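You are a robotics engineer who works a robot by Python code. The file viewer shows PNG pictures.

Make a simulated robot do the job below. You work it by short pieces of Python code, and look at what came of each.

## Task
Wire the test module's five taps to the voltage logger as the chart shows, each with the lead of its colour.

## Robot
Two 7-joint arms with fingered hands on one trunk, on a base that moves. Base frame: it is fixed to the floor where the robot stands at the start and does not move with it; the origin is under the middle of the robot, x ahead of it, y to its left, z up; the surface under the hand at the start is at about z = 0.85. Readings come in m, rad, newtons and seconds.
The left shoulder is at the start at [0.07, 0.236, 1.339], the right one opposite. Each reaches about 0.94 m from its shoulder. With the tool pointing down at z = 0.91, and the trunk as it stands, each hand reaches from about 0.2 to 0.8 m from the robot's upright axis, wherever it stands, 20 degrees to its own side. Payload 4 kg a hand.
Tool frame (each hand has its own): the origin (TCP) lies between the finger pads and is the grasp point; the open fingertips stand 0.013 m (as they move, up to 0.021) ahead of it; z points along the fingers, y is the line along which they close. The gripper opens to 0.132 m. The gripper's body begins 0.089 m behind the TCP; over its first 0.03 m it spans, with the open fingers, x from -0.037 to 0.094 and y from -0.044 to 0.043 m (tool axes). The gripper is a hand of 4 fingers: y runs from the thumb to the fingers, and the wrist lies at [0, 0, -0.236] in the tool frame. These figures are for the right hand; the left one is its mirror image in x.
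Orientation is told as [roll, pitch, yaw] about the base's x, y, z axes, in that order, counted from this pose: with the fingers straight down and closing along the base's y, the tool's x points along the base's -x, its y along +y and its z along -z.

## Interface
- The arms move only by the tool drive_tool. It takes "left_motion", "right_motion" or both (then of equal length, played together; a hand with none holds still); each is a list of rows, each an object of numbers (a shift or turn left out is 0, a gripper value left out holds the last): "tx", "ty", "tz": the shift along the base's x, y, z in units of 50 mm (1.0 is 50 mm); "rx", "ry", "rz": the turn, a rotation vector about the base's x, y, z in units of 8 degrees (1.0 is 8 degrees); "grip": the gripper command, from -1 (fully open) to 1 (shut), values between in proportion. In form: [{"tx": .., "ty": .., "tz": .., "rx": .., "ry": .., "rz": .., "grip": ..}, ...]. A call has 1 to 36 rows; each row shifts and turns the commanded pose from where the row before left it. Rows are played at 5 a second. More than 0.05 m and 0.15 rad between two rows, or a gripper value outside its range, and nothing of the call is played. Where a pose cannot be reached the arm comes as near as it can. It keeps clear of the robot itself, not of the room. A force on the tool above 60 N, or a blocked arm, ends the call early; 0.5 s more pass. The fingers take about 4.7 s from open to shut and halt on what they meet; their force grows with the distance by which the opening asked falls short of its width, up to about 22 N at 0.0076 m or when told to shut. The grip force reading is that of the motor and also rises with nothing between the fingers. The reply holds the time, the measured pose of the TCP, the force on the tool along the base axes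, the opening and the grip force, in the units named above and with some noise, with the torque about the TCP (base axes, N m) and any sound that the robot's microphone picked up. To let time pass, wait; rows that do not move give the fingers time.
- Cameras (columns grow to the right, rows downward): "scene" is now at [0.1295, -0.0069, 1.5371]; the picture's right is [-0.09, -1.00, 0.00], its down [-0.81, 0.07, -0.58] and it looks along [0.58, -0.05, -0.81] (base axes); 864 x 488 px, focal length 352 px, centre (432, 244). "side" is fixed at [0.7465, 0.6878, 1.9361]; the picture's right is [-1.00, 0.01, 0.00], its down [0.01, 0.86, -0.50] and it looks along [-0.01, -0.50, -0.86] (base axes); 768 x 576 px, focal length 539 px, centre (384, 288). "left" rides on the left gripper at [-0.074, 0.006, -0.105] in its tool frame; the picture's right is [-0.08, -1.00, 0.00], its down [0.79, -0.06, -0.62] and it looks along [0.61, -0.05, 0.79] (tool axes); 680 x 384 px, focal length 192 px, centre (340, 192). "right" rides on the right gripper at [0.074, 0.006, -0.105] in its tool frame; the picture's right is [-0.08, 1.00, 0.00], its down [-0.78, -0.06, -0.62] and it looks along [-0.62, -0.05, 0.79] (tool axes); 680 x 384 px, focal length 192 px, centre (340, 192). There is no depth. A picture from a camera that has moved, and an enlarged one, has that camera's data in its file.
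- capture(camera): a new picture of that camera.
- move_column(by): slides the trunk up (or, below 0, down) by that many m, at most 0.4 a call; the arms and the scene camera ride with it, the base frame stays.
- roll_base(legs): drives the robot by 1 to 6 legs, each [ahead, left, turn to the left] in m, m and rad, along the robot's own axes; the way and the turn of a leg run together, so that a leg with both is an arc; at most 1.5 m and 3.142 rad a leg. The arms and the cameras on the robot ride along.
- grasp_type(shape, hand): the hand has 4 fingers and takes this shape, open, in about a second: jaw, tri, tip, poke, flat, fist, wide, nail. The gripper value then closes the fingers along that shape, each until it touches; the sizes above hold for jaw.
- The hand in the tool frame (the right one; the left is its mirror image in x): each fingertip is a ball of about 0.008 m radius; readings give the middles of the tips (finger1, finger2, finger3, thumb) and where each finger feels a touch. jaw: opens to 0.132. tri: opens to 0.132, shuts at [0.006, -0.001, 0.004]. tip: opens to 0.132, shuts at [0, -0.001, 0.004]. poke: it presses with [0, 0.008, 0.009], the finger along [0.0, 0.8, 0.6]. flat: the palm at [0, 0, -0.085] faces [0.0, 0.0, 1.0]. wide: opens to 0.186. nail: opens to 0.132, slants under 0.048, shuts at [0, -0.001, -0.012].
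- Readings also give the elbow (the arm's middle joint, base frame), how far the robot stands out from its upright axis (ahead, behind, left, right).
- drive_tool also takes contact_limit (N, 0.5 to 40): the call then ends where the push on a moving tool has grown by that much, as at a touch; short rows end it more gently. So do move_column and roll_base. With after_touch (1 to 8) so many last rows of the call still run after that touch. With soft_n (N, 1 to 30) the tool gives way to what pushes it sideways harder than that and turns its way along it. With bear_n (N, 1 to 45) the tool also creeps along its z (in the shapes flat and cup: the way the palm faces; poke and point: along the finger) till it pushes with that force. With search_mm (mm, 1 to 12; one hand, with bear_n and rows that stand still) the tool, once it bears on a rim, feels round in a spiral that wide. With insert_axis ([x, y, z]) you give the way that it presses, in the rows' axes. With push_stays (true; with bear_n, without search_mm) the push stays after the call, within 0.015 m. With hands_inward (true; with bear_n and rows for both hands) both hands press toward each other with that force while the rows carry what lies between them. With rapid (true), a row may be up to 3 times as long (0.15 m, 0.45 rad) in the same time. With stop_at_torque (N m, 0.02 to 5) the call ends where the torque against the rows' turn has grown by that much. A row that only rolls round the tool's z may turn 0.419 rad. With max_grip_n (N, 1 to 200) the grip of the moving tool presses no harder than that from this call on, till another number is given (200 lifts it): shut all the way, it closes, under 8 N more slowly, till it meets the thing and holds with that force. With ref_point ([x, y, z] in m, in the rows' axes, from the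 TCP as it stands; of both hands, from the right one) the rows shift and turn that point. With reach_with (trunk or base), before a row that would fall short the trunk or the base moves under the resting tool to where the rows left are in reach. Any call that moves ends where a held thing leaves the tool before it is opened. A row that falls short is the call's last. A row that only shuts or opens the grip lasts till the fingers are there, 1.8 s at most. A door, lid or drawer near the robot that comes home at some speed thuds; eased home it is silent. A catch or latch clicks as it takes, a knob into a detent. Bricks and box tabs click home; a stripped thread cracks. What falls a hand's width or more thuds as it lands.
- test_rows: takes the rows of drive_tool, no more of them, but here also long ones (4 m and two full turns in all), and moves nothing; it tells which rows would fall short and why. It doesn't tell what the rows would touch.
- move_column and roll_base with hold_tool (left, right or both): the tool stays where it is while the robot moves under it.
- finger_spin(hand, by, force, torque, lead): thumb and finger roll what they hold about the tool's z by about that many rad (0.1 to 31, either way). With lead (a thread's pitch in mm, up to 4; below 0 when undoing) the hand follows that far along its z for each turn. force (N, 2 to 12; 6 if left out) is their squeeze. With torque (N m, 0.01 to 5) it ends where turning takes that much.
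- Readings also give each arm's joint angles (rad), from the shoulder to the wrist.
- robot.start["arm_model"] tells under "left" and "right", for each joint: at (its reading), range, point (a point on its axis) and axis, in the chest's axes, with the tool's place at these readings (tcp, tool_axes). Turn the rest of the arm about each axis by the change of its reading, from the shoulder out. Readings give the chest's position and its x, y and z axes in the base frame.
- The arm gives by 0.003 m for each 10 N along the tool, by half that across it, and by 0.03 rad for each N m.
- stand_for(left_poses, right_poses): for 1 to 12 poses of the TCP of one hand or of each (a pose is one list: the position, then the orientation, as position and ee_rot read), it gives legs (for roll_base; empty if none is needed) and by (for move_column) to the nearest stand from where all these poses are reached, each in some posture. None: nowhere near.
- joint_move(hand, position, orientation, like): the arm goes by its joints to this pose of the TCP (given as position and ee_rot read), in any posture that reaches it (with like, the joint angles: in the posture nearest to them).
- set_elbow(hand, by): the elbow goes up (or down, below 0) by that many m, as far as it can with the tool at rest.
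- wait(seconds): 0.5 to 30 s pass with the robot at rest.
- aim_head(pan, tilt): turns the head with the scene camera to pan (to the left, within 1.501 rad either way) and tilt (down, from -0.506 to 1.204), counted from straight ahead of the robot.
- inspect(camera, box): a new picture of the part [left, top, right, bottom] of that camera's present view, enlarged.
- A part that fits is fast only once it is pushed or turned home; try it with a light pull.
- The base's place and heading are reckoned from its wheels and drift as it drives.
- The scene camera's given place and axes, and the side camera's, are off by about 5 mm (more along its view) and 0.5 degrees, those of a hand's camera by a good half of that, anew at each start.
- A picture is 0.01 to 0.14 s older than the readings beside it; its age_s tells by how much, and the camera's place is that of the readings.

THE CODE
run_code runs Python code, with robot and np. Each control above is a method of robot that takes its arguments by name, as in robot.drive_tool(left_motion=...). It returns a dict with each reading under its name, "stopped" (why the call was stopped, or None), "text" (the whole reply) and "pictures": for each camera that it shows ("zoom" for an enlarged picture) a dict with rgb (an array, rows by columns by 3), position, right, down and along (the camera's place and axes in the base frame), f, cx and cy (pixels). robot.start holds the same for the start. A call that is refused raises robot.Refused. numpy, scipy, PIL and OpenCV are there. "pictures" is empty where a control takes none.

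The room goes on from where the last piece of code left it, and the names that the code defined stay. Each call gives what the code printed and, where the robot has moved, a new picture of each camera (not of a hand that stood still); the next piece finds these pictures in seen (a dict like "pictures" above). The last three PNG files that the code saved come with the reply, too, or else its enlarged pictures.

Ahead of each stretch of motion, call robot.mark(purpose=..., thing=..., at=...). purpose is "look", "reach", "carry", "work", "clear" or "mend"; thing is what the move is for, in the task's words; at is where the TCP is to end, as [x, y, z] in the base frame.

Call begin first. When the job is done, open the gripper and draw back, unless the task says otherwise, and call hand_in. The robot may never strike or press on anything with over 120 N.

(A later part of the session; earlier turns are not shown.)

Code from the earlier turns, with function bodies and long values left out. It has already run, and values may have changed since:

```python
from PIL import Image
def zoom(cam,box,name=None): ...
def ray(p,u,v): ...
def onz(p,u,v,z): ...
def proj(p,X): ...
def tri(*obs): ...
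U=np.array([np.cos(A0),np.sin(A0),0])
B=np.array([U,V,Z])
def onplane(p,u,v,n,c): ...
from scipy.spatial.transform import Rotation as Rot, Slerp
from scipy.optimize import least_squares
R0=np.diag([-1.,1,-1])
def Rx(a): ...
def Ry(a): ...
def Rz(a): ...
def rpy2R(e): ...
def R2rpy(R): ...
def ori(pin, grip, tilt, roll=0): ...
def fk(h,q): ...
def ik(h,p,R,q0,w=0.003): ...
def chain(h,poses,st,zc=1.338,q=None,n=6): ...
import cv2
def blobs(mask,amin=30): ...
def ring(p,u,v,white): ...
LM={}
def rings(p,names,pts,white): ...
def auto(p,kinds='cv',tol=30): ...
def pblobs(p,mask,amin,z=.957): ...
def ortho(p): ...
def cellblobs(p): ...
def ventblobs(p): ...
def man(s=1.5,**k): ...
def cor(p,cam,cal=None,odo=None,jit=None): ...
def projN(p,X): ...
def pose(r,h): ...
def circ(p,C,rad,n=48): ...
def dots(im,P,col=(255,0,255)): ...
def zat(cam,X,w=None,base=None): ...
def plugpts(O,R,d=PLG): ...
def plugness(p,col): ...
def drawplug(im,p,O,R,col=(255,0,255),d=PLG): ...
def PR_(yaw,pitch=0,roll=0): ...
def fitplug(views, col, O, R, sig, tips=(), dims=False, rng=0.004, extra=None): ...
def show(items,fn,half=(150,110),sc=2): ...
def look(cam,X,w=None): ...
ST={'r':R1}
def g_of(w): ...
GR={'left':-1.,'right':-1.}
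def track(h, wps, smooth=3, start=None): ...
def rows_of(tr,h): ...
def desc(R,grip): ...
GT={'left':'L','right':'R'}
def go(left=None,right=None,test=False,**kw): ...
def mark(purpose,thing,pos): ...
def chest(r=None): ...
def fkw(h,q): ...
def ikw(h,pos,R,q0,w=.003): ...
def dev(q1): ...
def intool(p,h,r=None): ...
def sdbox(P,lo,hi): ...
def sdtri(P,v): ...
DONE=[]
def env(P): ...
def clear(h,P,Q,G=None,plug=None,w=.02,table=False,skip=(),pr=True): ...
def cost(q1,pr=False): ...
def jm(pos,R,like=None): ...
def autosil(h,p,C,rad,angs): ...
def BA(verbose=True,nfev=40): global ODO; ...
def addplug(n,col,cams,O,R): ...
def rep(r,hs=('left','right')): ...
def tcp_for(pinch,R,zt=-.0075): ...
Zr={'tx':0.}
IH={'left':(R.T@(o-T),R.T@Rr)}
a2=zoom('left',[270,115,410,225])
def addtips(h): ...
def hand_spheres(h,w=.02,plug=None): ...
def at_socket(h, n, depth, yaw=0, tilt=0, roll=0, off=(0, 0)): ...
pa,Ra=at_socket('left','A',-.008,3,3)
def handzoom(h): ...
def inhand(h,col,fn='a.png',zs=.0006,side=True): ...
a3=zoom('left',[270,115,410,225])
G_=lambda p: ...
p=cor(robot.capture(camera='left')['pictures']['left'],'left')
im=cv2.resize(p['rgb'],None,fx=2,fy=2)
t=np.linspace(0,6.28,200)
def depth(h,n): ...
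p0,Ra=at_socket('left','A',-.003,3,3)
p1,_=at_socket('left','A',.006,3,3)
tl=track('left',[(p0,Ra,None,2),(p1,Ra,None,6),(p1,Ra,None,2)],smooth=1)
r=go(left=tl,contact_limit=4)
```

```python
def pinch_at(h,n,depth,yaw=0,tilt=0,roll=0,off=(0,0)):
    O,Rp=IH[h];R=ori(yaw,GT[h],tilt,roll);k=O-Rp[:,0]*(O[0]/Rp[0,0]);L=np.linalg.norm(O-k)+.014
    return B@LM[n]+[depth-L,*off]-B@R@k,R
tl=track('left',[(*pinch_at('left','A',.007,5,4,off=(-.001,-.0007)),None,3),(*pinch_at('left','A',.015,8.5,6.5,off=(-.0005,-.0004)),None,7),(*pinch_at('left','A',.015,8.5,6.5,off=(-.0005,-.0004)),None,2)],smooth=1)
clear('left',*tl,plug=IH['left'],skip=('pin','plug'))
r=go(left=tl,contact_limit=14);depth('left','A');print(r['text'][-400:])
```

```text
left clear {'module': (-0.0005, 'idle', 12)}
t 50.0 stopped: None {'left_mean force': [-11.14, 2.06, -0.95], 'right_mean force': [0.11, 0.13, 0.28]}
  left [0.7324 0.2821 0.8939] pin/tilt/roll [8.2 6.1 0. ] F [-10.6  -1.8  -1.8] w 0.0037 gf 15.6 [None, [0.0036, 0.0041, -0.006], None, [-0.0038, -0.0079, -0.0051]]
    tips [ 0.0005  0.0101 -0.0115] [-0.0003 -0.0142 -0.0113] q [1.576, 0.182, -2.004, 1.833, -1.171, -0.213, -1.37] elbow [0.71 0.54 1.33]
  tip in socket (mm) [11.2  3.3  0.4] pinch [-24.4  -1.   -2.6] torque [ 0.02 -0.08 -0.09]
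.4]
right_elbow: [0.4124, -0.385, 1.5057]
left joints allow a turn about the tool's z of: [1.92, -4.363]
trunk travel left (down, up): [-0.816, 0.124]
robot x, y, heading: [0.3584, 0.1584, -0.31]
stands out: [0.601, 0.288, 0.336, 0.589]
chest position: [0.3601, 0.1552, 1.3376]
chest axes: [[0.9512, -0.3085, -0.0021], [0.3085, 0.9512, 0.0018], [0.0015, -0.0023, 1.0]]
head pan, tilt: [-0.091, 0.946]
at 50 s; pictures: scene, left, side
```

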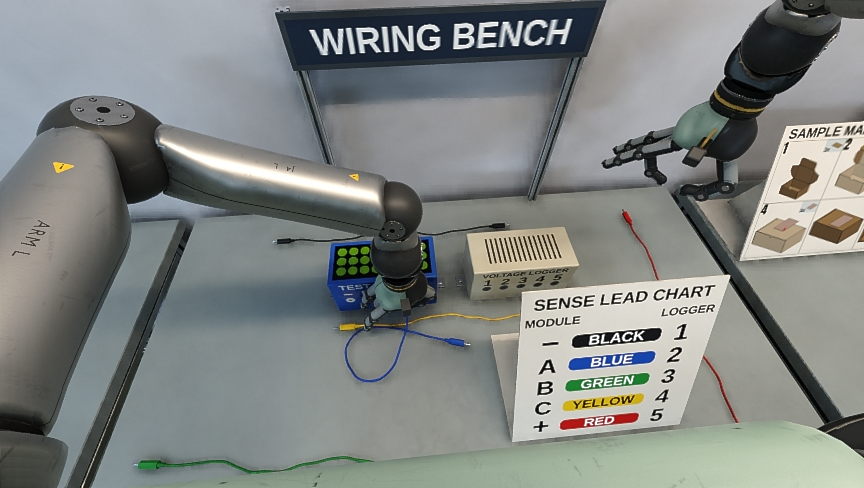

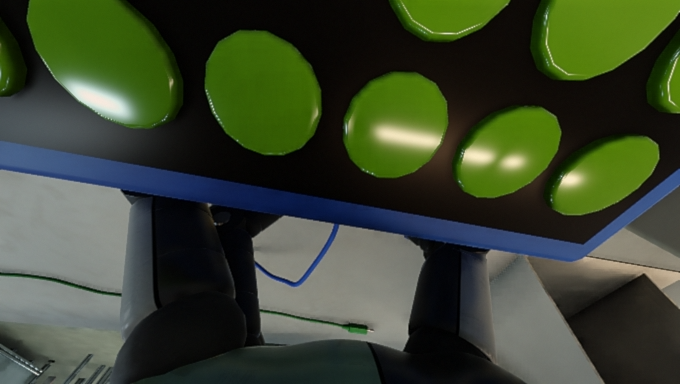

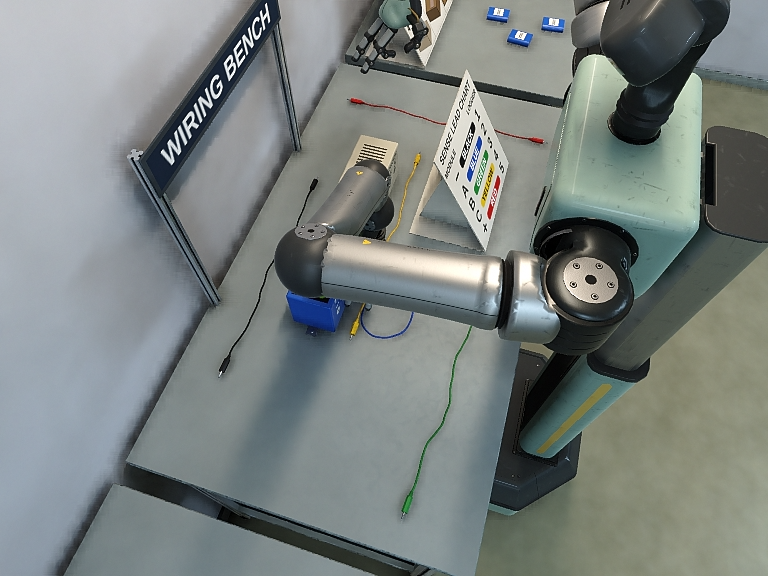

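```python
def step(h,d,n=4,rot=(0,0,0),still=2,**kw):
    t=B.T@np.array(d,float)/n/.05;rv=B.T@np.array(rot,float)/n/8
    rows=[dict(zip(['tx','ty','tz','rx','ry','rz'],map(float,np.r_[t,rv])))]*n+[Zr]*still
    r=robot.drive_tool(**{h+'_motion':rows},**kw);rep(r,[h]);return r
r=step('left',[.004,.0004,.0008],4,rot=(0,0,.3),contact_limit=11);depth('left','A')
```

```text
t 51.6 stopped: None {'left_mean force': [-10.68, 1.79, -2.44], 'right_mean force': [-0.28, -0.04, 0.05]}
  left [0.7353 0.2814 0.8952] pin/tilt/roll [8.2 6.1 0.1] F [-10.8  -0.2  -2.3] w 0.0037 gf 16.0 [None, [0.0009, 0.0038, -0.0063], None, [-0.004, -0.0083, -0.0046]]
    tips [ 0.0005  0.0101 -0.0115] [-0.0003 -0.0142 -0.0113] q [1.576, 0.183, -2.004, 1.824, -1.169, -0.208, -1.381] elbow [0.71 0.54 1.33]
  tip in socket (mm) [14.1  2.5  1.7] pinch [-21.6  -1.8  -1.3] torque [-0.   -0.03 -0.1 ]
at 52 s; pictures: scene, left, side
```

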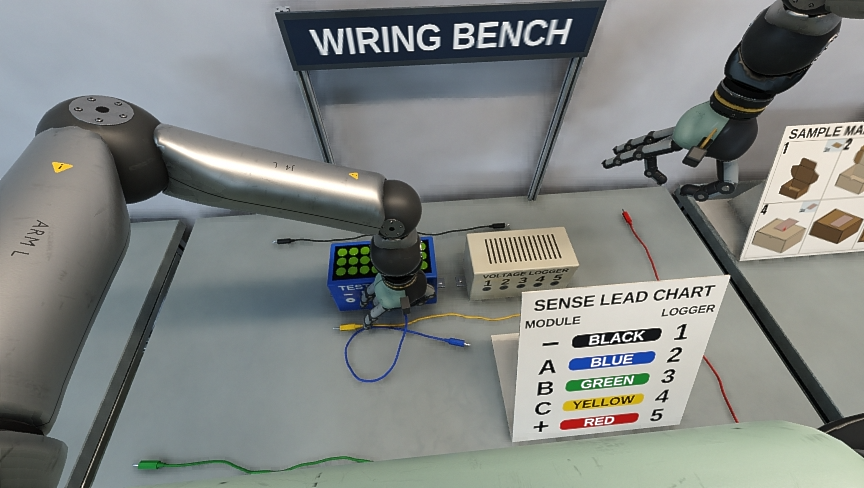

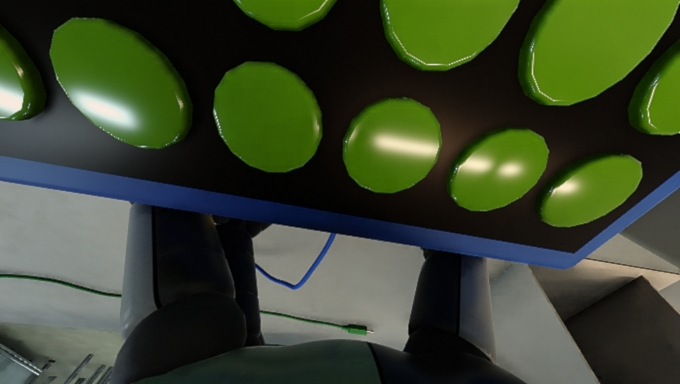

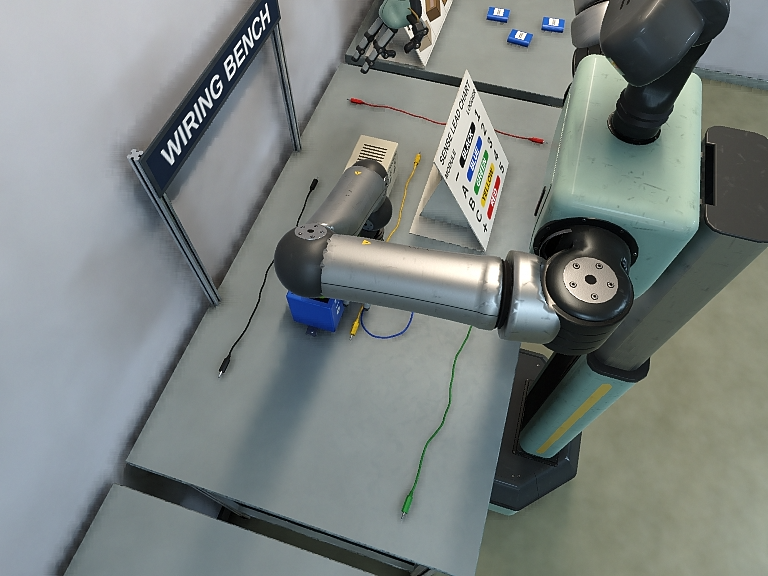

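```python
r=step('left',[.003,.0004,0],3,rot=(0,-.3,.5),contact_limit=8);depth('left','A')
```

```text
t 53.2 stopped: None {'left_mean force': [-11.89, 1.56, -2.2], 'right_mean force': [0.08, 0.07, 0.05]}
  left [0.7392 0.2831 0.8946] pin/tilt/roll [9.3 6.5 0.3] F [-11.1  -1.8  -1.7] w 0.0037 gf 15.9 [[-0.0299, 0.0768, 0.0034], [0.0037, 0.0042, -0.0062], None, [-0.0041, -0.0077, -0.0045]]
    tips [ 0.0005  0.0101 -0.0115] [-0.0003 -0.0142 -0.0113] q [1.576, 0.178, -2.004, 1.813, -1.175, -0.208, -1.367] elbow [0.71 0.53 1.33]
  tip in socket (mm) [17.9  4.9  1.3] pinch [-17.6  -0.1  -1.9] torque [-0.01 -0.07 -0.09]
at 53 s; pictures: scene, side
```

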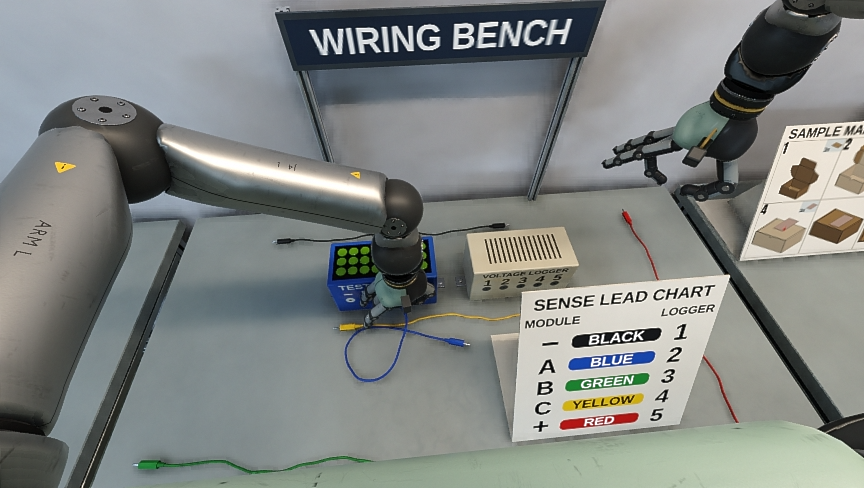

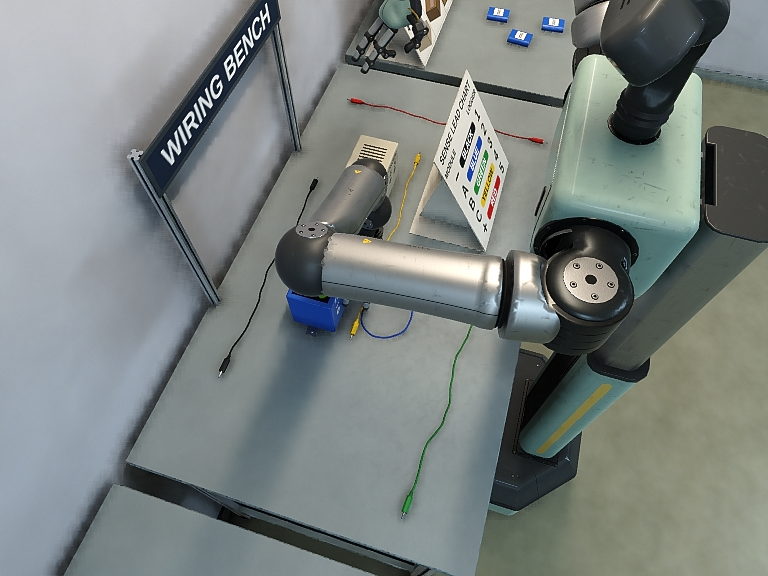

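```python
import os;print(sorted(os.listdir('.'))[-30:])
r=step('left',[-.0048,0,0],4,rot=(0,3,-2));depth('left','A')
```

```text
['.link', '.mark', '.new', '.shown', 'a.png', 'b.png', 'c.png', 'now.json', 'pics', 'printed.txt']
t 54.5 stopped: None {'left_mean force': [-7.19, -1.07, -3.24], 'right_mean force': [0.13, -0.18, 0.1]}
  left [0.7377 0.2824 0.8957] pin/tilt/roll [8.1 4.5 0.5] F [-5.6 -2.7 -2.1] w 0.0033 gf 16.9 [[-0.0312, 0.0489, -0.063], [0.003, 0.0042, -0.0057], None, [-0.0032, -0.0078, -0.0052]]
    tips [ 0.0005  0.0101 -0.0115] [-0.0003 -0.0142 -0.0113] q [1.576, 0.183, -1.997, 1.798, -1.175, -0.166, -1.405] elbow [0.71 0.54 1.33]
  tip in socket (mm) [16.6  3.4  1.2] pinch [-19.1  -0.8  -0.8] torque [ 0.05 -0.41  0.44]
at 55 s; pictures: scene, side
```

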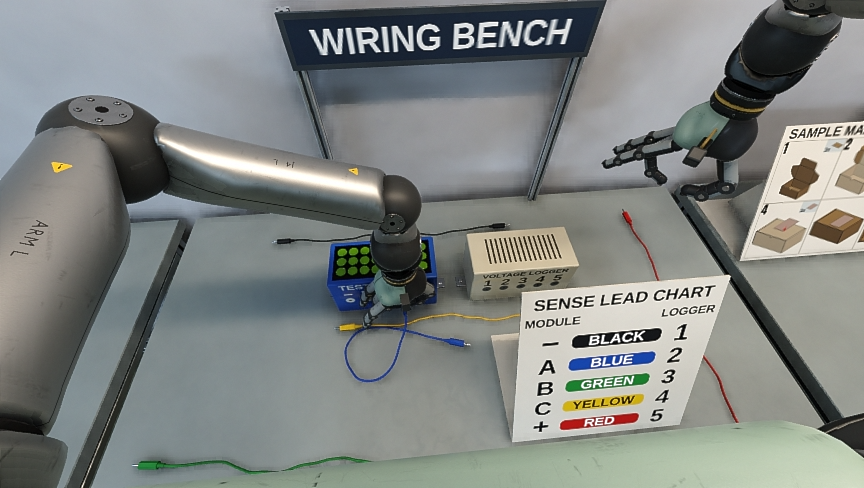

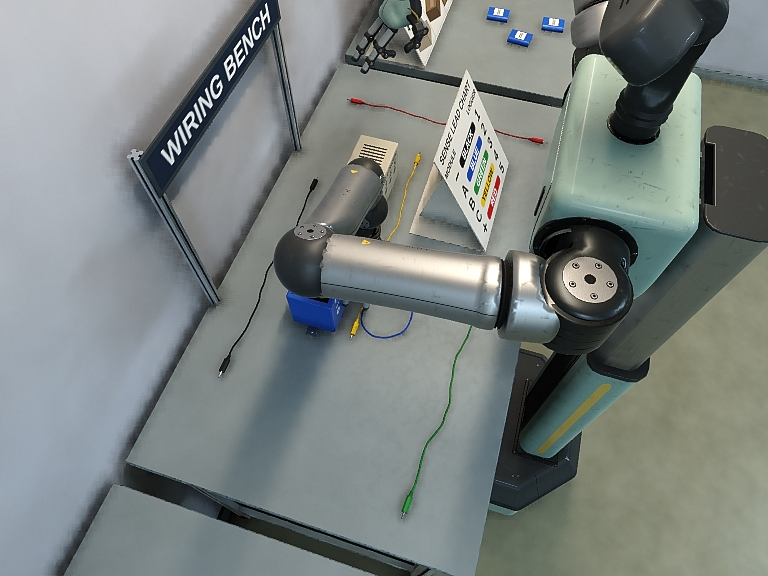

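```python
r=step('left',[-.0052,0,-.0005],4,rot=(0,-1,0));depth('left','A')
print(sorted(os.listdir('pics'))[-30:])
```

```text
t 56.0 stopped: None {'left_mean force': [3.14, -3.72, -2.9], 'right_mean force': [0.15, 0.02, -0.39]}
  left [0.737  0.283  0.8948] pin/tilt/roll [7.8 5.2 0.3] F [ 3.3 -2.7 -1.9] w 0.0029 gf 15.9 [[-0.0298, 0.0774, 0.0043], [0.0034, 0.0042, -0.0062], None, [-0.004, -0.0082, -0.0045]]
    tips [ 0.0005  0.0101 -0.0115] [-0.0003 -0.0142 -0.0113] q [1.576, 0.187, -1.998, 1.817, -1.175, -0.188, -1.396] elbow [0.71 0.54 1.33]
  tip in socket (mm) [15.9  3.8  0.7] pinch [-19.9  -0.2  -1.7] torque [ 0.03 -0.03  0.12]
['157_right.json', '157_right.png', '157_scene.json', '157_scene.png', '157_side.json', '157_side.png', '159_left.json', '159_left.png', '159_right.json', '159_right.png', '159_scene.json', '159_scene.png', '159_side.json', '159_side.png', '161_left.json', '161_left.png', '161_right.json', '161_right.png', '161_scene.json', '161_scene.png', '161_side.json', '161_side.png', '163_left.json', '163_left.png', '163_right.json', '163_right.png', '163_scene.json', '163_scene.png', '163_side.json', '163_side.png']
at 56 s; pictures: scene, side
```

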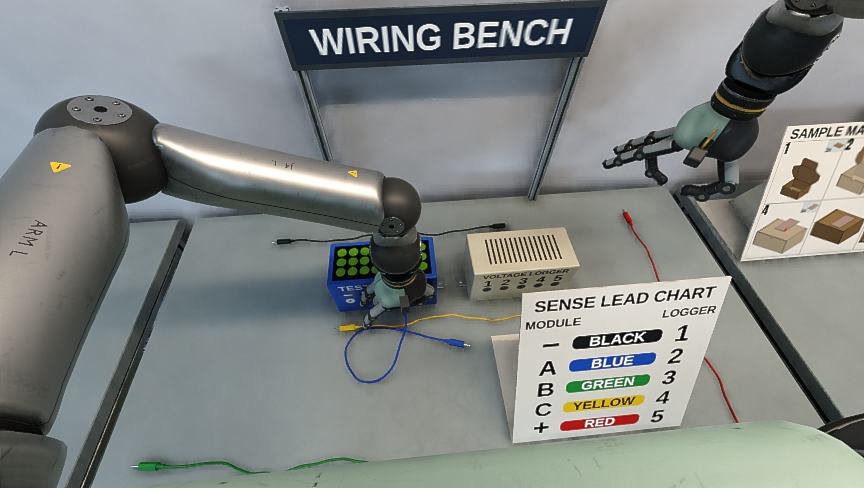

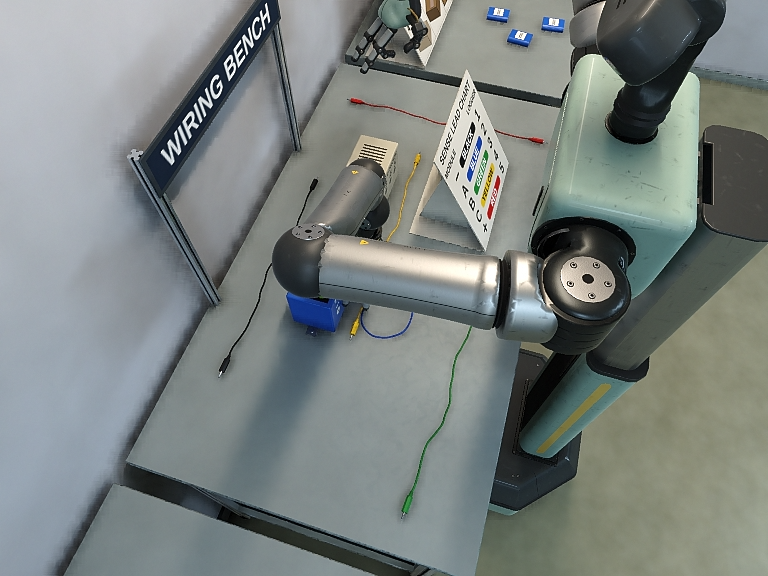

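```python
T,R=pose(ST['r'],'left');b=B@T
mark('clear','blue lead, plug in tap A',[.675,.32,.945])
tl=track('left',[(b+[.0005,0,0],R,.021,1),(b+[.0005,0,0],R,None,4),(b+[-.004,0,.022],R,None,2),([.675,.32,.945],ori(15,'L',3),None,4)],smooth=2)
r=go(left=tl)
def seat(n,col,cams=('left','side','scene'),fn='a.png'):
    it=[];vs=[]
    for c in cams:
        p=look(c,LM[n]-U*.012);it.append((p,LM[n],PR_(0)))
    show(it,fn,(140,150),2);return it
it=seat('A','blue')
```

```text
t 61.0 stopped: None {}
  left [0.6723 0.3208 0.9455] pin/tilt/roll [14.5  2.8  0.2] F [0.1 0.  0. ] w 0.0209 gf 0.1 None
    tips [ 0.0007  0.0173 -0.0118] [-0.0003 -0.0193 -0.0129] q [1.71, 0.3, -1.983, 2.14, -1.21, -0.127, -1.093] elbow [0.7  0.57 1.37]
at 61 s; pictures: scene, left, side, a.png
```

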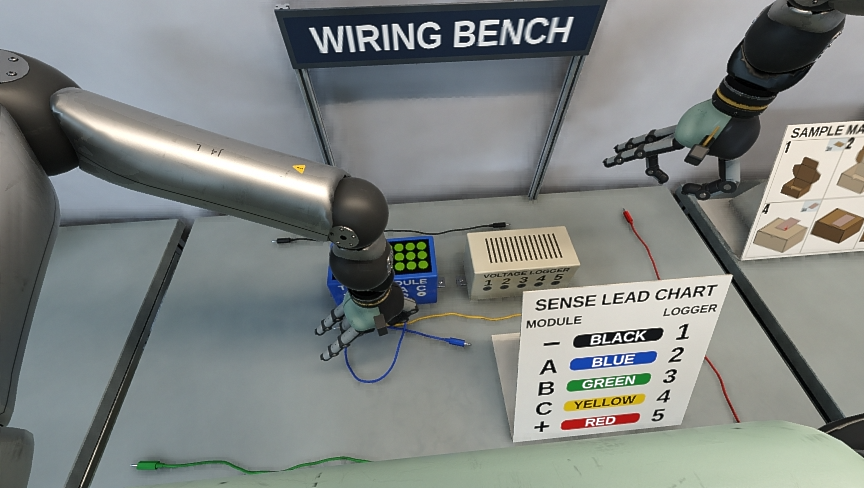

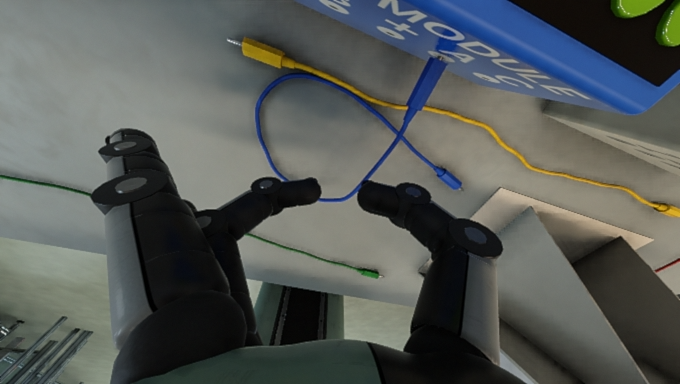

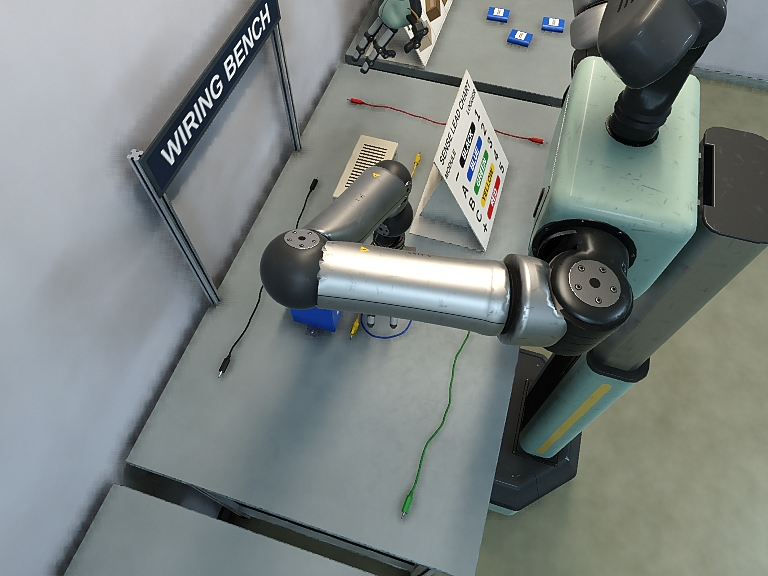

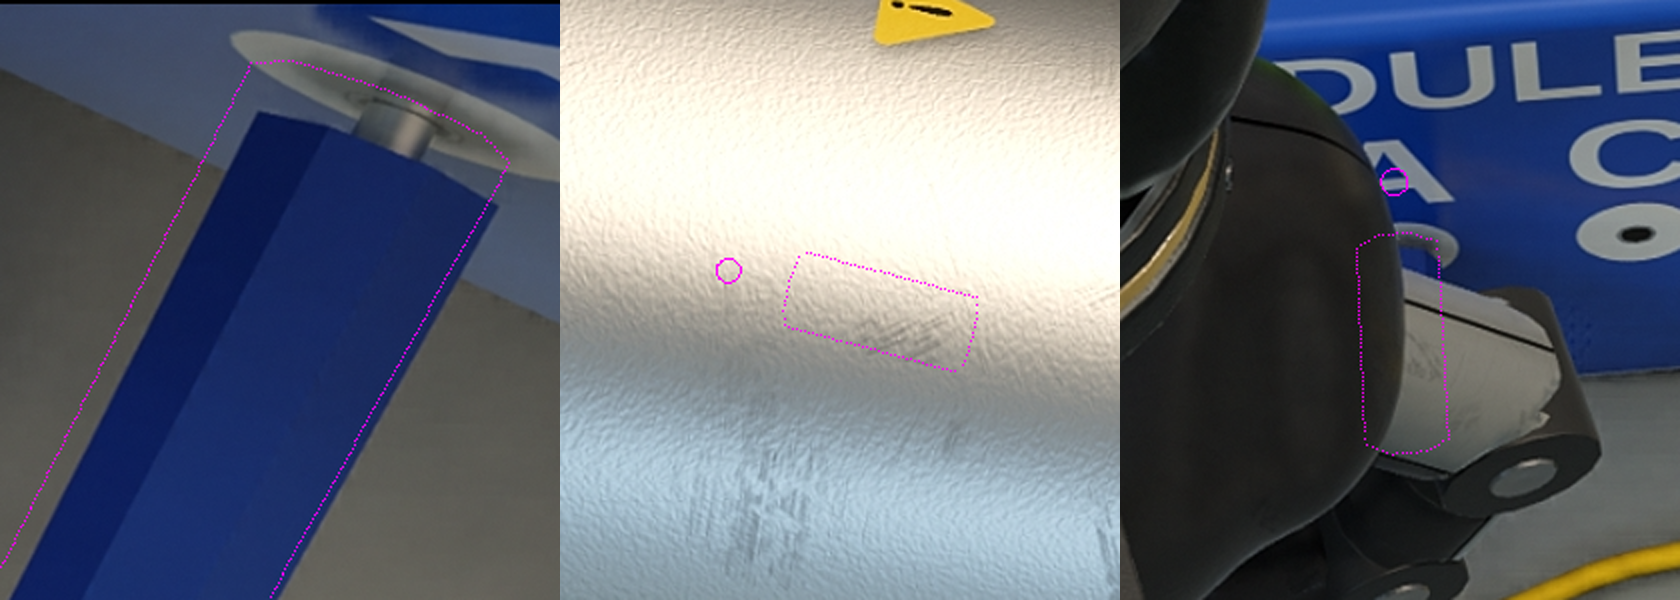

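```python
def behind(h,n,dist,yaw,tilt,roll=0,dz=0):
    R=ori(yaw,GT[h],tilt,roll);return B@LM[n]+[-dist,0,dz]-B@R@np.array([0,-.001,-.0117]),R
pb,Rb=behind('left','A',.0425,3,4)
mark('work','blue lead, press the plug home in tap A',pb+[.008,0,0])
tl=track('left',[(pb+[-.002,0,.022],Rb,.016,4),(pb,Rb,.016,3)],smooth=2);clear('left',*tl)
r=go(left=tl)
r=robot.drive_tool(left_motion=[{'grip':1.},Zr],max_grip_n=10);GR['left']=1.;rep(r,['left'])
a3=zoom('left',[270,140,410,250]);Image.fromarray(G_(a3)).save('a.png')
```

```text
left clear {'module': (0.014, 'idle', 8)}
t 62.9 stopped: None {}
  left [0.7153 0.2814 0.8889] pin/tilt/roll [ 3.2  4.1 -0.2] F [-0.4 -0.9  1.2] w 0.0158 gf 0.1 None
    tips [-0.0007  0.0162 -0.01  ] [-0.0003 -0.017  -0.0126] q [1.609, 0.18, -2.053, 1.878, -1.112, -0.178, -1.421] elbow [0.71 0.53 1.33]
t 64.6 stopped: None {'left_mean force': [-0.33, -0.03, 0.14], 'right_mean force': [-0.18, 0.18, 0.18]}
  left [0.7153 0.2817 0.8887] pin/tilt/roll [ 3.3  4.1 -0.2] F [-0.5 -0.3  0.2] w 0.0017 gf 9.6 [None, [-0.0007, 0.0016, -0.0108], None, [-0.0006, -0.004, -0.0121]]
    tips [ 0.      0.007  -0.0104] [-0.0007 -0.0122 -0.0124] q [1.607, 0.18, -2.053, 1.878, -1.112, -0.178, -1.421] elbow [0.71 0.53 1.33]
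at 65 s; pictures: scene, left, side, a.png
```

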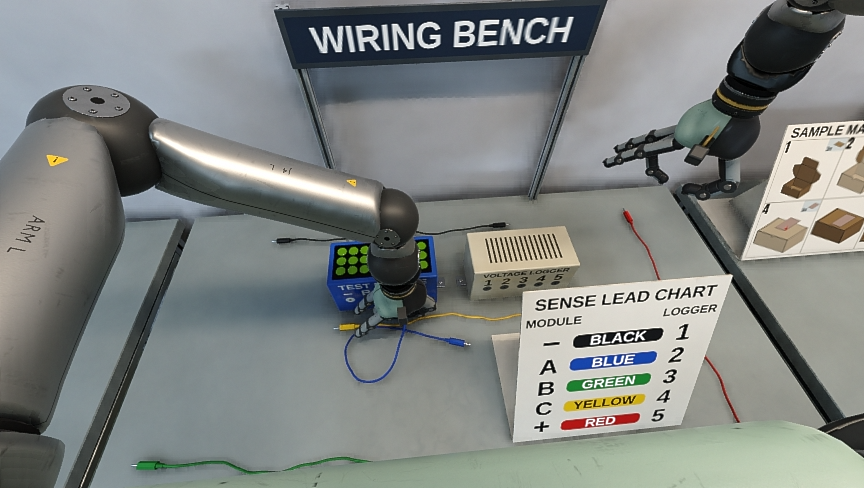

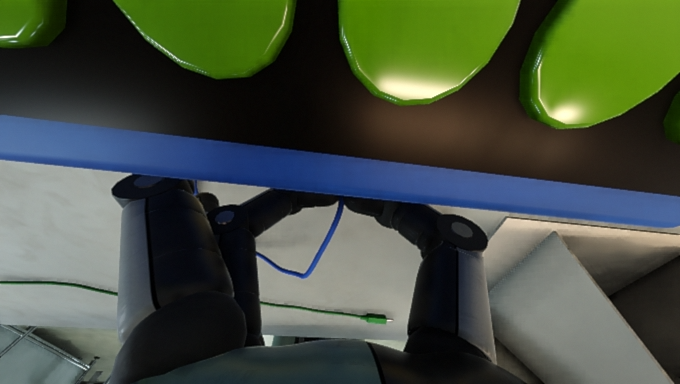

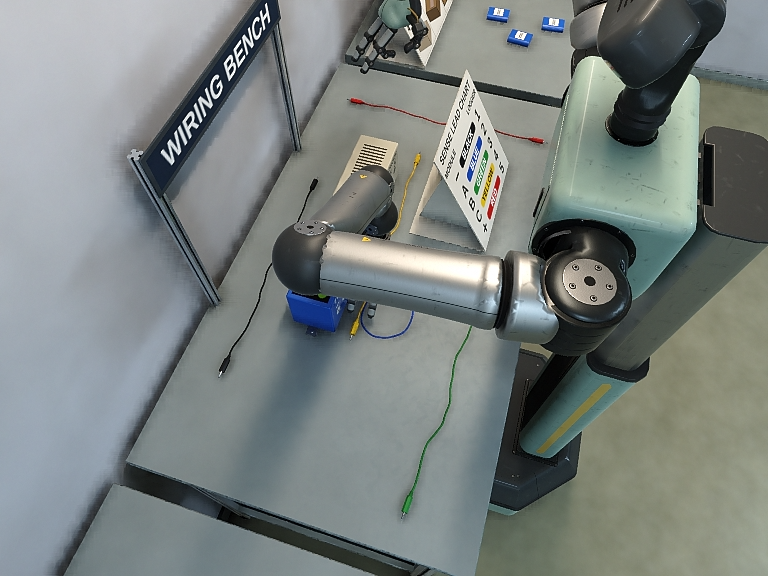

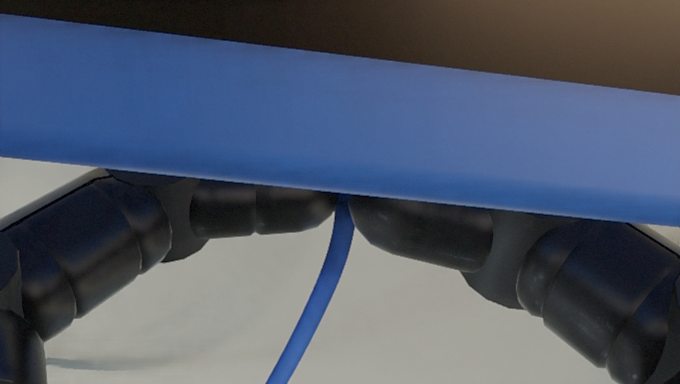

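```python
r=step('left',[.014,0,0],10,contact_limit=18);print(r['text'][-300:],r['left_torque'])
```

```text
t 67.4 stopped: stopped in row 12 (left hand): the force on the tool changed by as much as was asked; the commanded pose now lies on the row's line, as far along as the tool got {'left_mean force': [-17.58, 5.1, 1.69], 'right_mean force': [-0.2, 0.59, 0.26], 'heard': 'snap'}
  left [0.7209 0.2812 0.8878] pin/tilt/roll [ 2.7  3.8 -0.1] F [-6.1 -0.2  1.8] w 0.0018 gf 9.7 [None, [0.001, 0.0019, -0.0109], None, [-0.0025, -0.0051, -0.0115]]
    tips [ 0.      0.007  -0.0104] [-0.0008 -0.0108 -0.0134] q [1.607, 0.178, -2.053, 1.857, -1.108, -0.166, -1.447] elbow [0.7  0.53 1.33]
44]
chest axes: [[0.9512, -0.3084, -0.0028], [0.3084, 0.9512, 0.0014], [0.0023, -0.0022, 1.0]]
head pan, tilt: [-0.091, 0.946]
heard: snap
stopped in row 12 (left hand): the force on the tool changed by as much as was asked; the commanded pose now lies on the row's line, as far along as the tool got [-0.01, -0.08, 0.0]
at 67 s; pictures: scene, left, side
```

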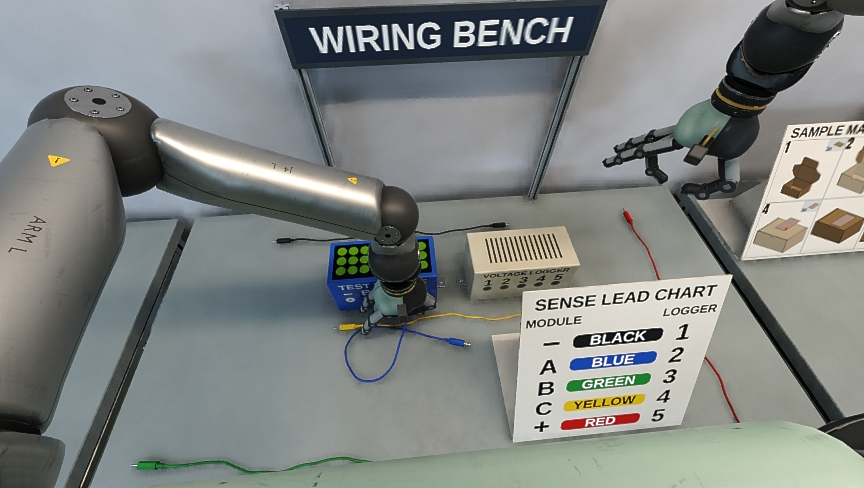

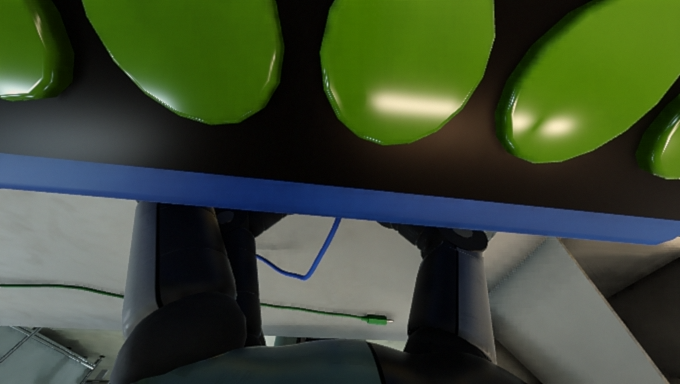

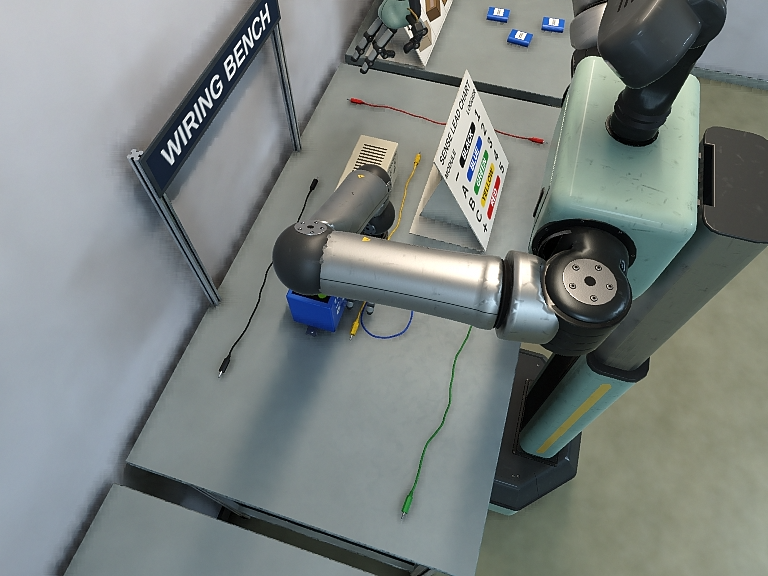

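```python
mark('work','blue lead, light pull on the plug in tap A',[.719,.281,.888])
r=step('left',[-.0045,0,0],3)
if (B@np.array(r['left_mean force']))[0]>1.5:
    DONE.append('A')
    T,R=pose(ST['r'],'left');b=B@T
    mark('clear','blue lead, plug in tap A',[.665,.43,.97])
    tl=track('left',[(b+[.001,0,0],R,.018,1),(b+[-.004,0,.025],R,None,3),([.665,.43,.97],ori(85,'L',0),.09,11)],smooth=1);clear('left',*tl)
    r=go(left=tl)
    it=seat('A','blue',('left','scene'))
```

```text
t 68.5 stopped: None {'left_mean force': [1.98, -1.15, 0.13], 'right_mean force': [0.26, 0.0, 0.1]}
  left [0.7181 0.2824 0.8883] pin/tilt/roll [ 2.9  3.8 -0.1] F [ 2.3 -0.4  0.8] w 0.0013 gf 10.2 [None, [-0.0003, 0.0014, -0.011], None, [-0.0006, -0.0044, -0.0121]]
    tips [ 0.      0.007  -0.0104] [-0.0008 -0.0108 -0.0134] q [1.607, 0.18, -2.051, 1.866, -1.112, -0.169, -1.438] elbow [0.7  0.53 1.33]
left clear {'module': (0.0097, 'idle', 1), 'plugA': (-0.0002, 'finger', 0)}
t 72.1 stopped: None {}
  left [0.665  0.4285 0.9706] pin/tilt/roll [84.9  0.1  0.1] F [-0.4  0.5  0.1] w 0.0907 gf 0.0 None
    tips [0.0002 0.0465 0.0041] [ 0.     -0.0482  0.0028] q [1.766, 0.679, -1.99, 2.307, -1.251, -0.086, -0.079] elbow [0.64 0.7  1.38]
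at 72 s; pictures: scene, left, side, a.png
```

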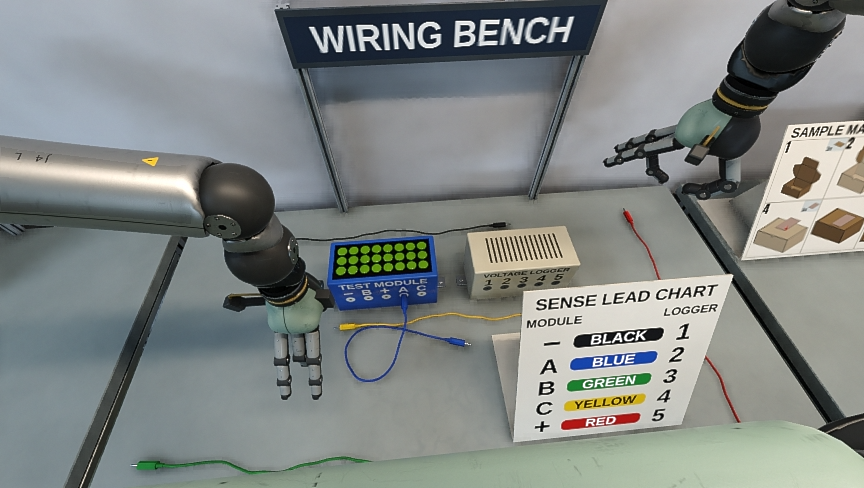

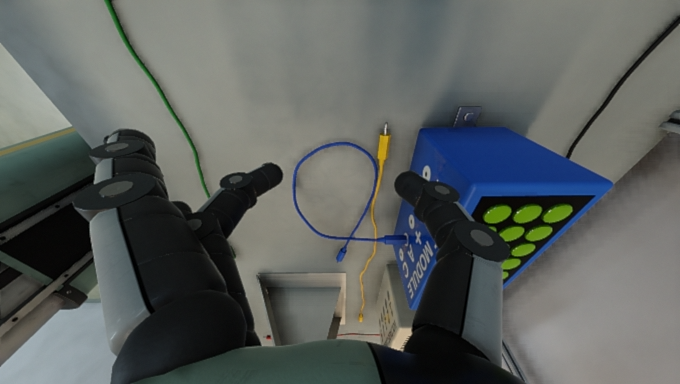

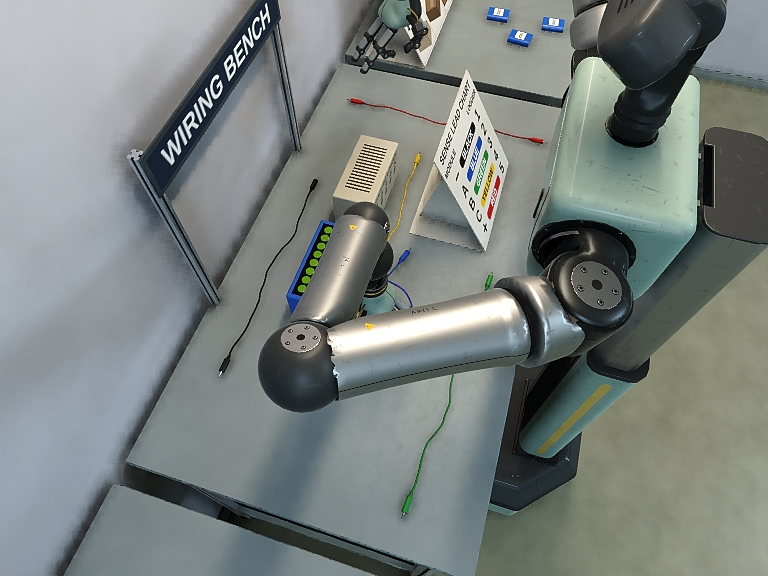

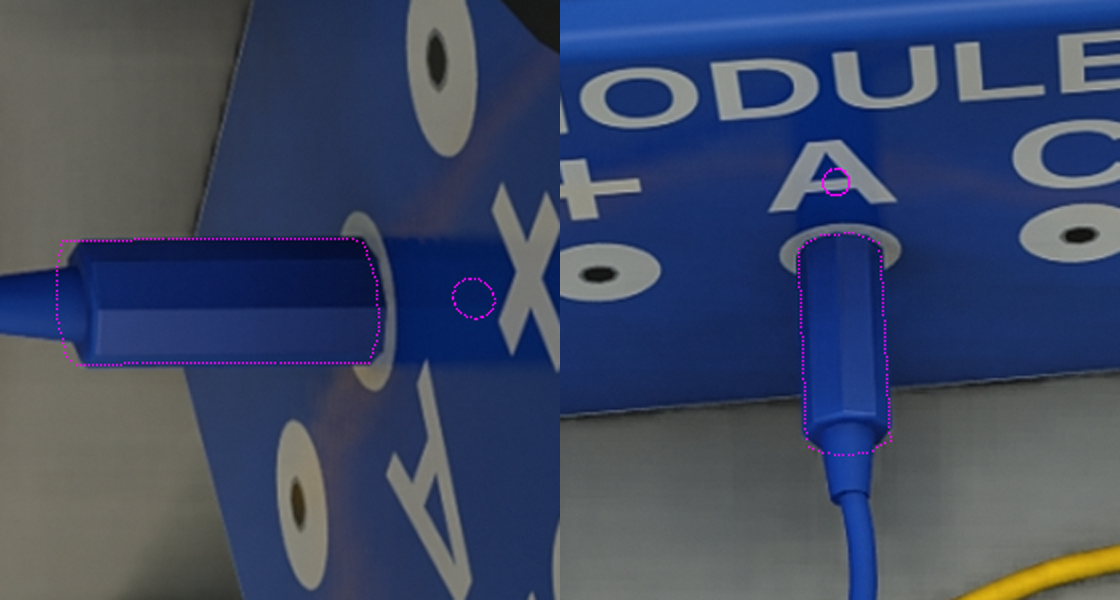

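```python
def env(P):
    Pb=(P-[.483,0,.85])@np.array([[.5,0,.866],[0,1,0],[.866,0,-.5]]).T
    E={'module':sdbox(P,[.7565,.212,.8],[.857,.422,.967]),'logger':sdbox(P,[.757,-.068,.8],[.857,.142,.965]),'board':sdbox(Pb,[0,-.192,-.004],[.306,.109,0]),'rib1':sdtri(P,.048),'rib2':sdtri(P,-.133),
       'post':np.minimum(sdbox(P,[1.03,.42,.8],[1.06,.45,1.4]),sdbox(P,[1.03,-.08,.8],[1.06,-.05,1.4])),'sign':sdbox(P,[1.015,-.08,1.25],[1.06,.45,1.42])}
    for n in DONE:
        c=B@LM[n];rr=np.hypot(P[:,1]-c[1],P[:,2]-c[2])
        E['plug'+n]=np.minimum(np.hypot(np.maximum(rr-.0063,0),np.maximum(0,c[0]-.03-P[:,0])),np.hypot(rr,np.maximum(0,c[0]-.06-P[:,0]))-.003)
    return E
def plan(h,guess,n,w=.02,plug=None,marg=.014,zmin=None,pr=True):
    # guess: list of (u,v,z,heading,tilt,roll); ends are kept
    g=np.array(guess,float);sc=np.array([1,1,1,.002,.004,.004]);d=np.r_[0,np.cumsum(np.linalg.norm(np.diff(g*sc,axis=0),axis=1))]
    K=13;X0=np.array([np.interp(np.linspace(0,d[-1],K),d,g[:,i]) for i in range(6)]).T*sc
    S,N=hand_spheres(h,w,plug);s_=1 if GT[h]=='L' else -1;Rf=Rz(0 if s_==1 else 180)@R0
    from scipy.interpolate import CubicSpline
    tt=np.linspace(0,1,37);Mx=CubicSpline(np.linspace(0,1,K),np.eye(K),bc_type='natural')
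    def dist(Y):
        Y=Y/sc;Rm=Rot.from_euler('ZXY',np.c_[Y[:,3],s_*Y[:,5],-Y[:,4]],degrees=True).as_matrix()@Rf
        W=(Y[:,None,:3]+np.einsum('tij,sj->tsi',Rm,S[:,:3])).reshape(-1,3);E=env(W);E['table']=W[:,2]-.85
        return np.array([(e.reshape(len(Y),-1)-S[:,3]).min(1) for e in E.values()])
    Mt=Mx(tt)
    def res(x):
        Xk=np.vstack([X0[0],x.reshape(-1,6),X0[-1]])
        return np.r_[np.diff(Xk,axis=0).ravel(),1.2*np.diff(Xk,2,axis=0).ravel(),6*np.maximum(0,marg-dist(Mt@Xk)).ravel()]
    x=least_squares(res,X0[1:-1].ravel(),diff_step=None,max_nfev=60).x;Xk=np.vstack([X0[0],x.reshape(-1,6),X0[-1]])
    t=np.linspace(0,1,n+1)[1:];t=t-.6*np.sin(2*np.pi*t)/(2*np.pi)*.55
    Y=Mx(t)@Xk/sc
    if pr: print(np.c_[Xk/sc,dist(Xk).min(0)])
    return [(y[:3],ori(y[3],GT[h],y[4],y[5]),None,1) for y in Y]
def cur(h):
    T,R=pose(ST['r'],h);return [*(B@T),*desc(R,GT[h])]
def cfg(p,R,h): return [*p,*desc(R,GT[h])]
def armcheck(h,tr):
    q=np.array(ST['r'][h+'_joint angles']);m=9;em=0
    for p,R in zip(tr[0],tr[1]):
        q,e=ikw(h,B@p,R,q);pts=fkw(h,q)[2];em=max(em,e)
        W=np.vstack([np.linspace(pts[3],pts[4],8),np.linspace(pts[4],pts[5],3)]);m=min(m,min(d.min() for d in env(W).values())-.045)
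    print('arm clearance %.3f ik err %.3f'%(m,em),np.round(q,2))
fy=B@LM['fY2'];RR=ori(-93,'L',-1.5,.3);py=tcp_for([fy[0],fy[1]+.0365,.856],RR)
wp=plan('right',[cur('right'),[.76,-.18,1.0,-80,0,0],[.725,-.15,.90,-92,0,0],cfg(py+[0,0,.018],RR,'right')],16,w=.021)
tr=track('right',wp,smooth=1);clear('right',*tr,table=True);armcheck('right',tr);go(right=tr,test=True)
clear('right',[B.T@py],[RR],w=.018,table=True)
```

```text
[[  0.7912  -0.1717   1.1307 -44.6     -0.1     -0.1      0.1184]
 [  0.7855  -0.1677   1.1096 -48.9087  -0.3985  -0.0555   0.1017]
 [  0.7799  -0.1636   1.0885 -53.2172  -0.6969  -0.0111   0.0867]
 [  0.7742  -0.1596   1.0674 -57.5251  -0.9949   0.0334   0.0761]
 [  0.7686  -0.1556   1.0463 -61.8316  -1.292    0.0777   0.0711]
 [  0.7629  -0.1515   1.0252 -66.1349  -1.587    0.122    0.0673]
 [  0.7573  -0.1475   1.004  -70.4309  -1.8772   0.166    0.0485]
 [  0.7516  -0.1433   0.9828 -74.7112  -2.1573   0.2095   0.0322]
 [  0.7459  -0.139    0.9615 -78.9527  -2.4118   0.2514   0.0224]
 [  0.7401  -0.1343   0.9399 -83.1206  -2.6192   0.291    0.0234]
 [  0.7342  -0.1285   0.9176 -87.0717  -2.682    0.3213   0.0246]
 [  0.728   -0.1215   0.8944 -90.7256  -2.563    0.3464   0.0156]
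 [  0.7208  -0.1073   0.8665 -93.      -1.5      0.3      0.0043]]
right clear {'logger': (0.0043, 'palm', 16), 'rib2': (0.0134, 'thumb', 15), 'table': (0.0193, 'finger', 16)}
arm clearance 0.039 ik err 0.000 [-1.15  2.27  0.37  1.93 -0.65 -0.    2.51]
16 every row is in reach
right fingertips at the last pose, as now bent (base frame): [[0.754, -0.342, 0.879], [0.669, -0.333, 0.877], [0.738, -0.385, 0.878], [0.631, -0.319, 0.878]]
right clear {'logger': (0.0042, 'palm', 0), 'rib2': (0.0151, 'thumb', 0), 'table': (0.0013, 'finger', 0)}
at 72 s; pictures: scene, side
```

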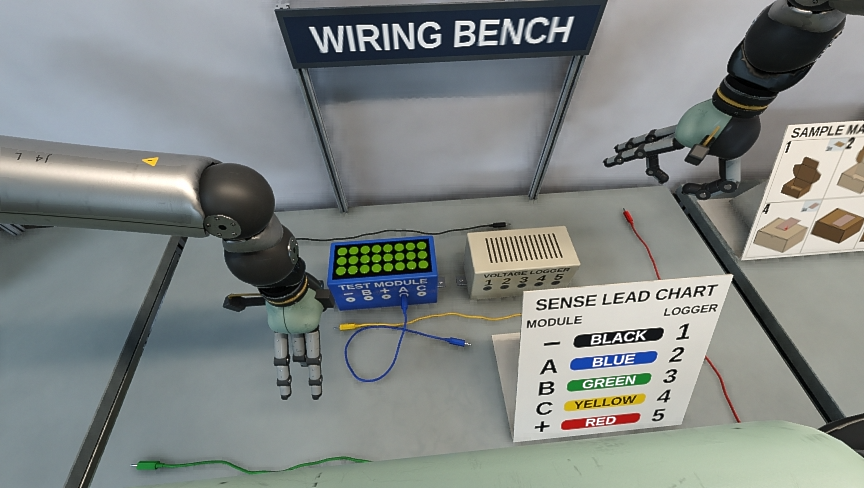

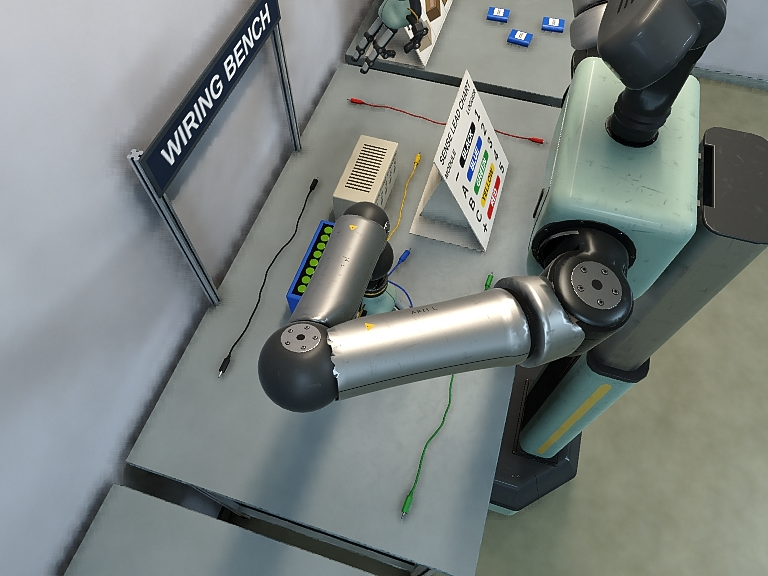

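```python
IH['right']=(np.array([-.0365,-.001,-.006]),np.diag([-1.,1,-1]))
p4,R4=at_socket('right','4',-.007,2,2)
t2=track('right',wp+[([.735,-.17,.9],ori(-45,'L',0),None,7),([.71,-.1,.92],ori(5,'L',0),None,7),(p4,R4,None,3),(p4+[.022,0,0],R4,None,1),(p4+[0,.02,0],R4,None,1)],smooth=1)
armcheck('right',t2);go(right=t2,test=True)
qa=np.array(ST['r']['right_joint angles'])
for pos,R in (([.79,-.17,1.05],ori(-65,'L',0)),([.80,-.19,1.02],ori(-70,'L',0))):
    for q0 in ([2.2,.9,-2.5,1.9,-1.,.3,1.8],[1.9,1.,-2.,1.9,-1.4,.3,1.8]):
        q1,e=ikw('right',pos,R,np.array(q0));cost(q1,True)
        F=[fkw('right',qa+(q1-qa)*t) for t in np.linspace(0,1,41)]
        b=clear('right',[B.T@f[0] for f in F],[f[1] for f in F],w=.022,pr=False);print(b['board'],b['logger'])
```

```text
arm clearance 0.012 ik err 0.002 [-1.15  2.57  0.48  2.14 -0.66 -0.13  1.29]
35 every row is in reach
right fingertips at the last pose, as now bent (base frame): [[0.676, -0.094, 0.904], [0.675, -0.18, 0.903], [0.721, -0.107, 0.905], [0.664, -0.218, 0.904]]
[ 2.32  0.98 -2.57  1.76 -1.17  0.32  1.78] dev 0.154 0.158 [ 0.79 -0.17  1.05] [115.  -0.   0.]
(0.0233, 'cam', 19) (0.0233, 'idle', 31)
[ 1.99  1.12 -2.04  1.71 -1.45  0.16  1.69] dev 0.173 0.173 [ 0.79 -0.17  1.05] [115.  -0.   0.]
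(0.032, 'cam', 23) (0.0643, 'idle', 34)
[ 2.23  0.99 -2.57  1.68 -1.12  0.3   1.81] dev 0.156 0.164 [ 0.8  -0.19  1.02] [110.  -0.   0.]
(0.0223, 'cam', 19) (0.0065, 'idle', 31)
[ 1.93  1.12 -2.08  1.62 -1.38  0.14  1.71] dev 0.176 0.177 [ 0.8  -0.19  1.02] [110.  -0.   0.]
(0.0332, 'cam', 23) (0.0586, 'idle', 35)
at 72 s; pictures: scene, side
```

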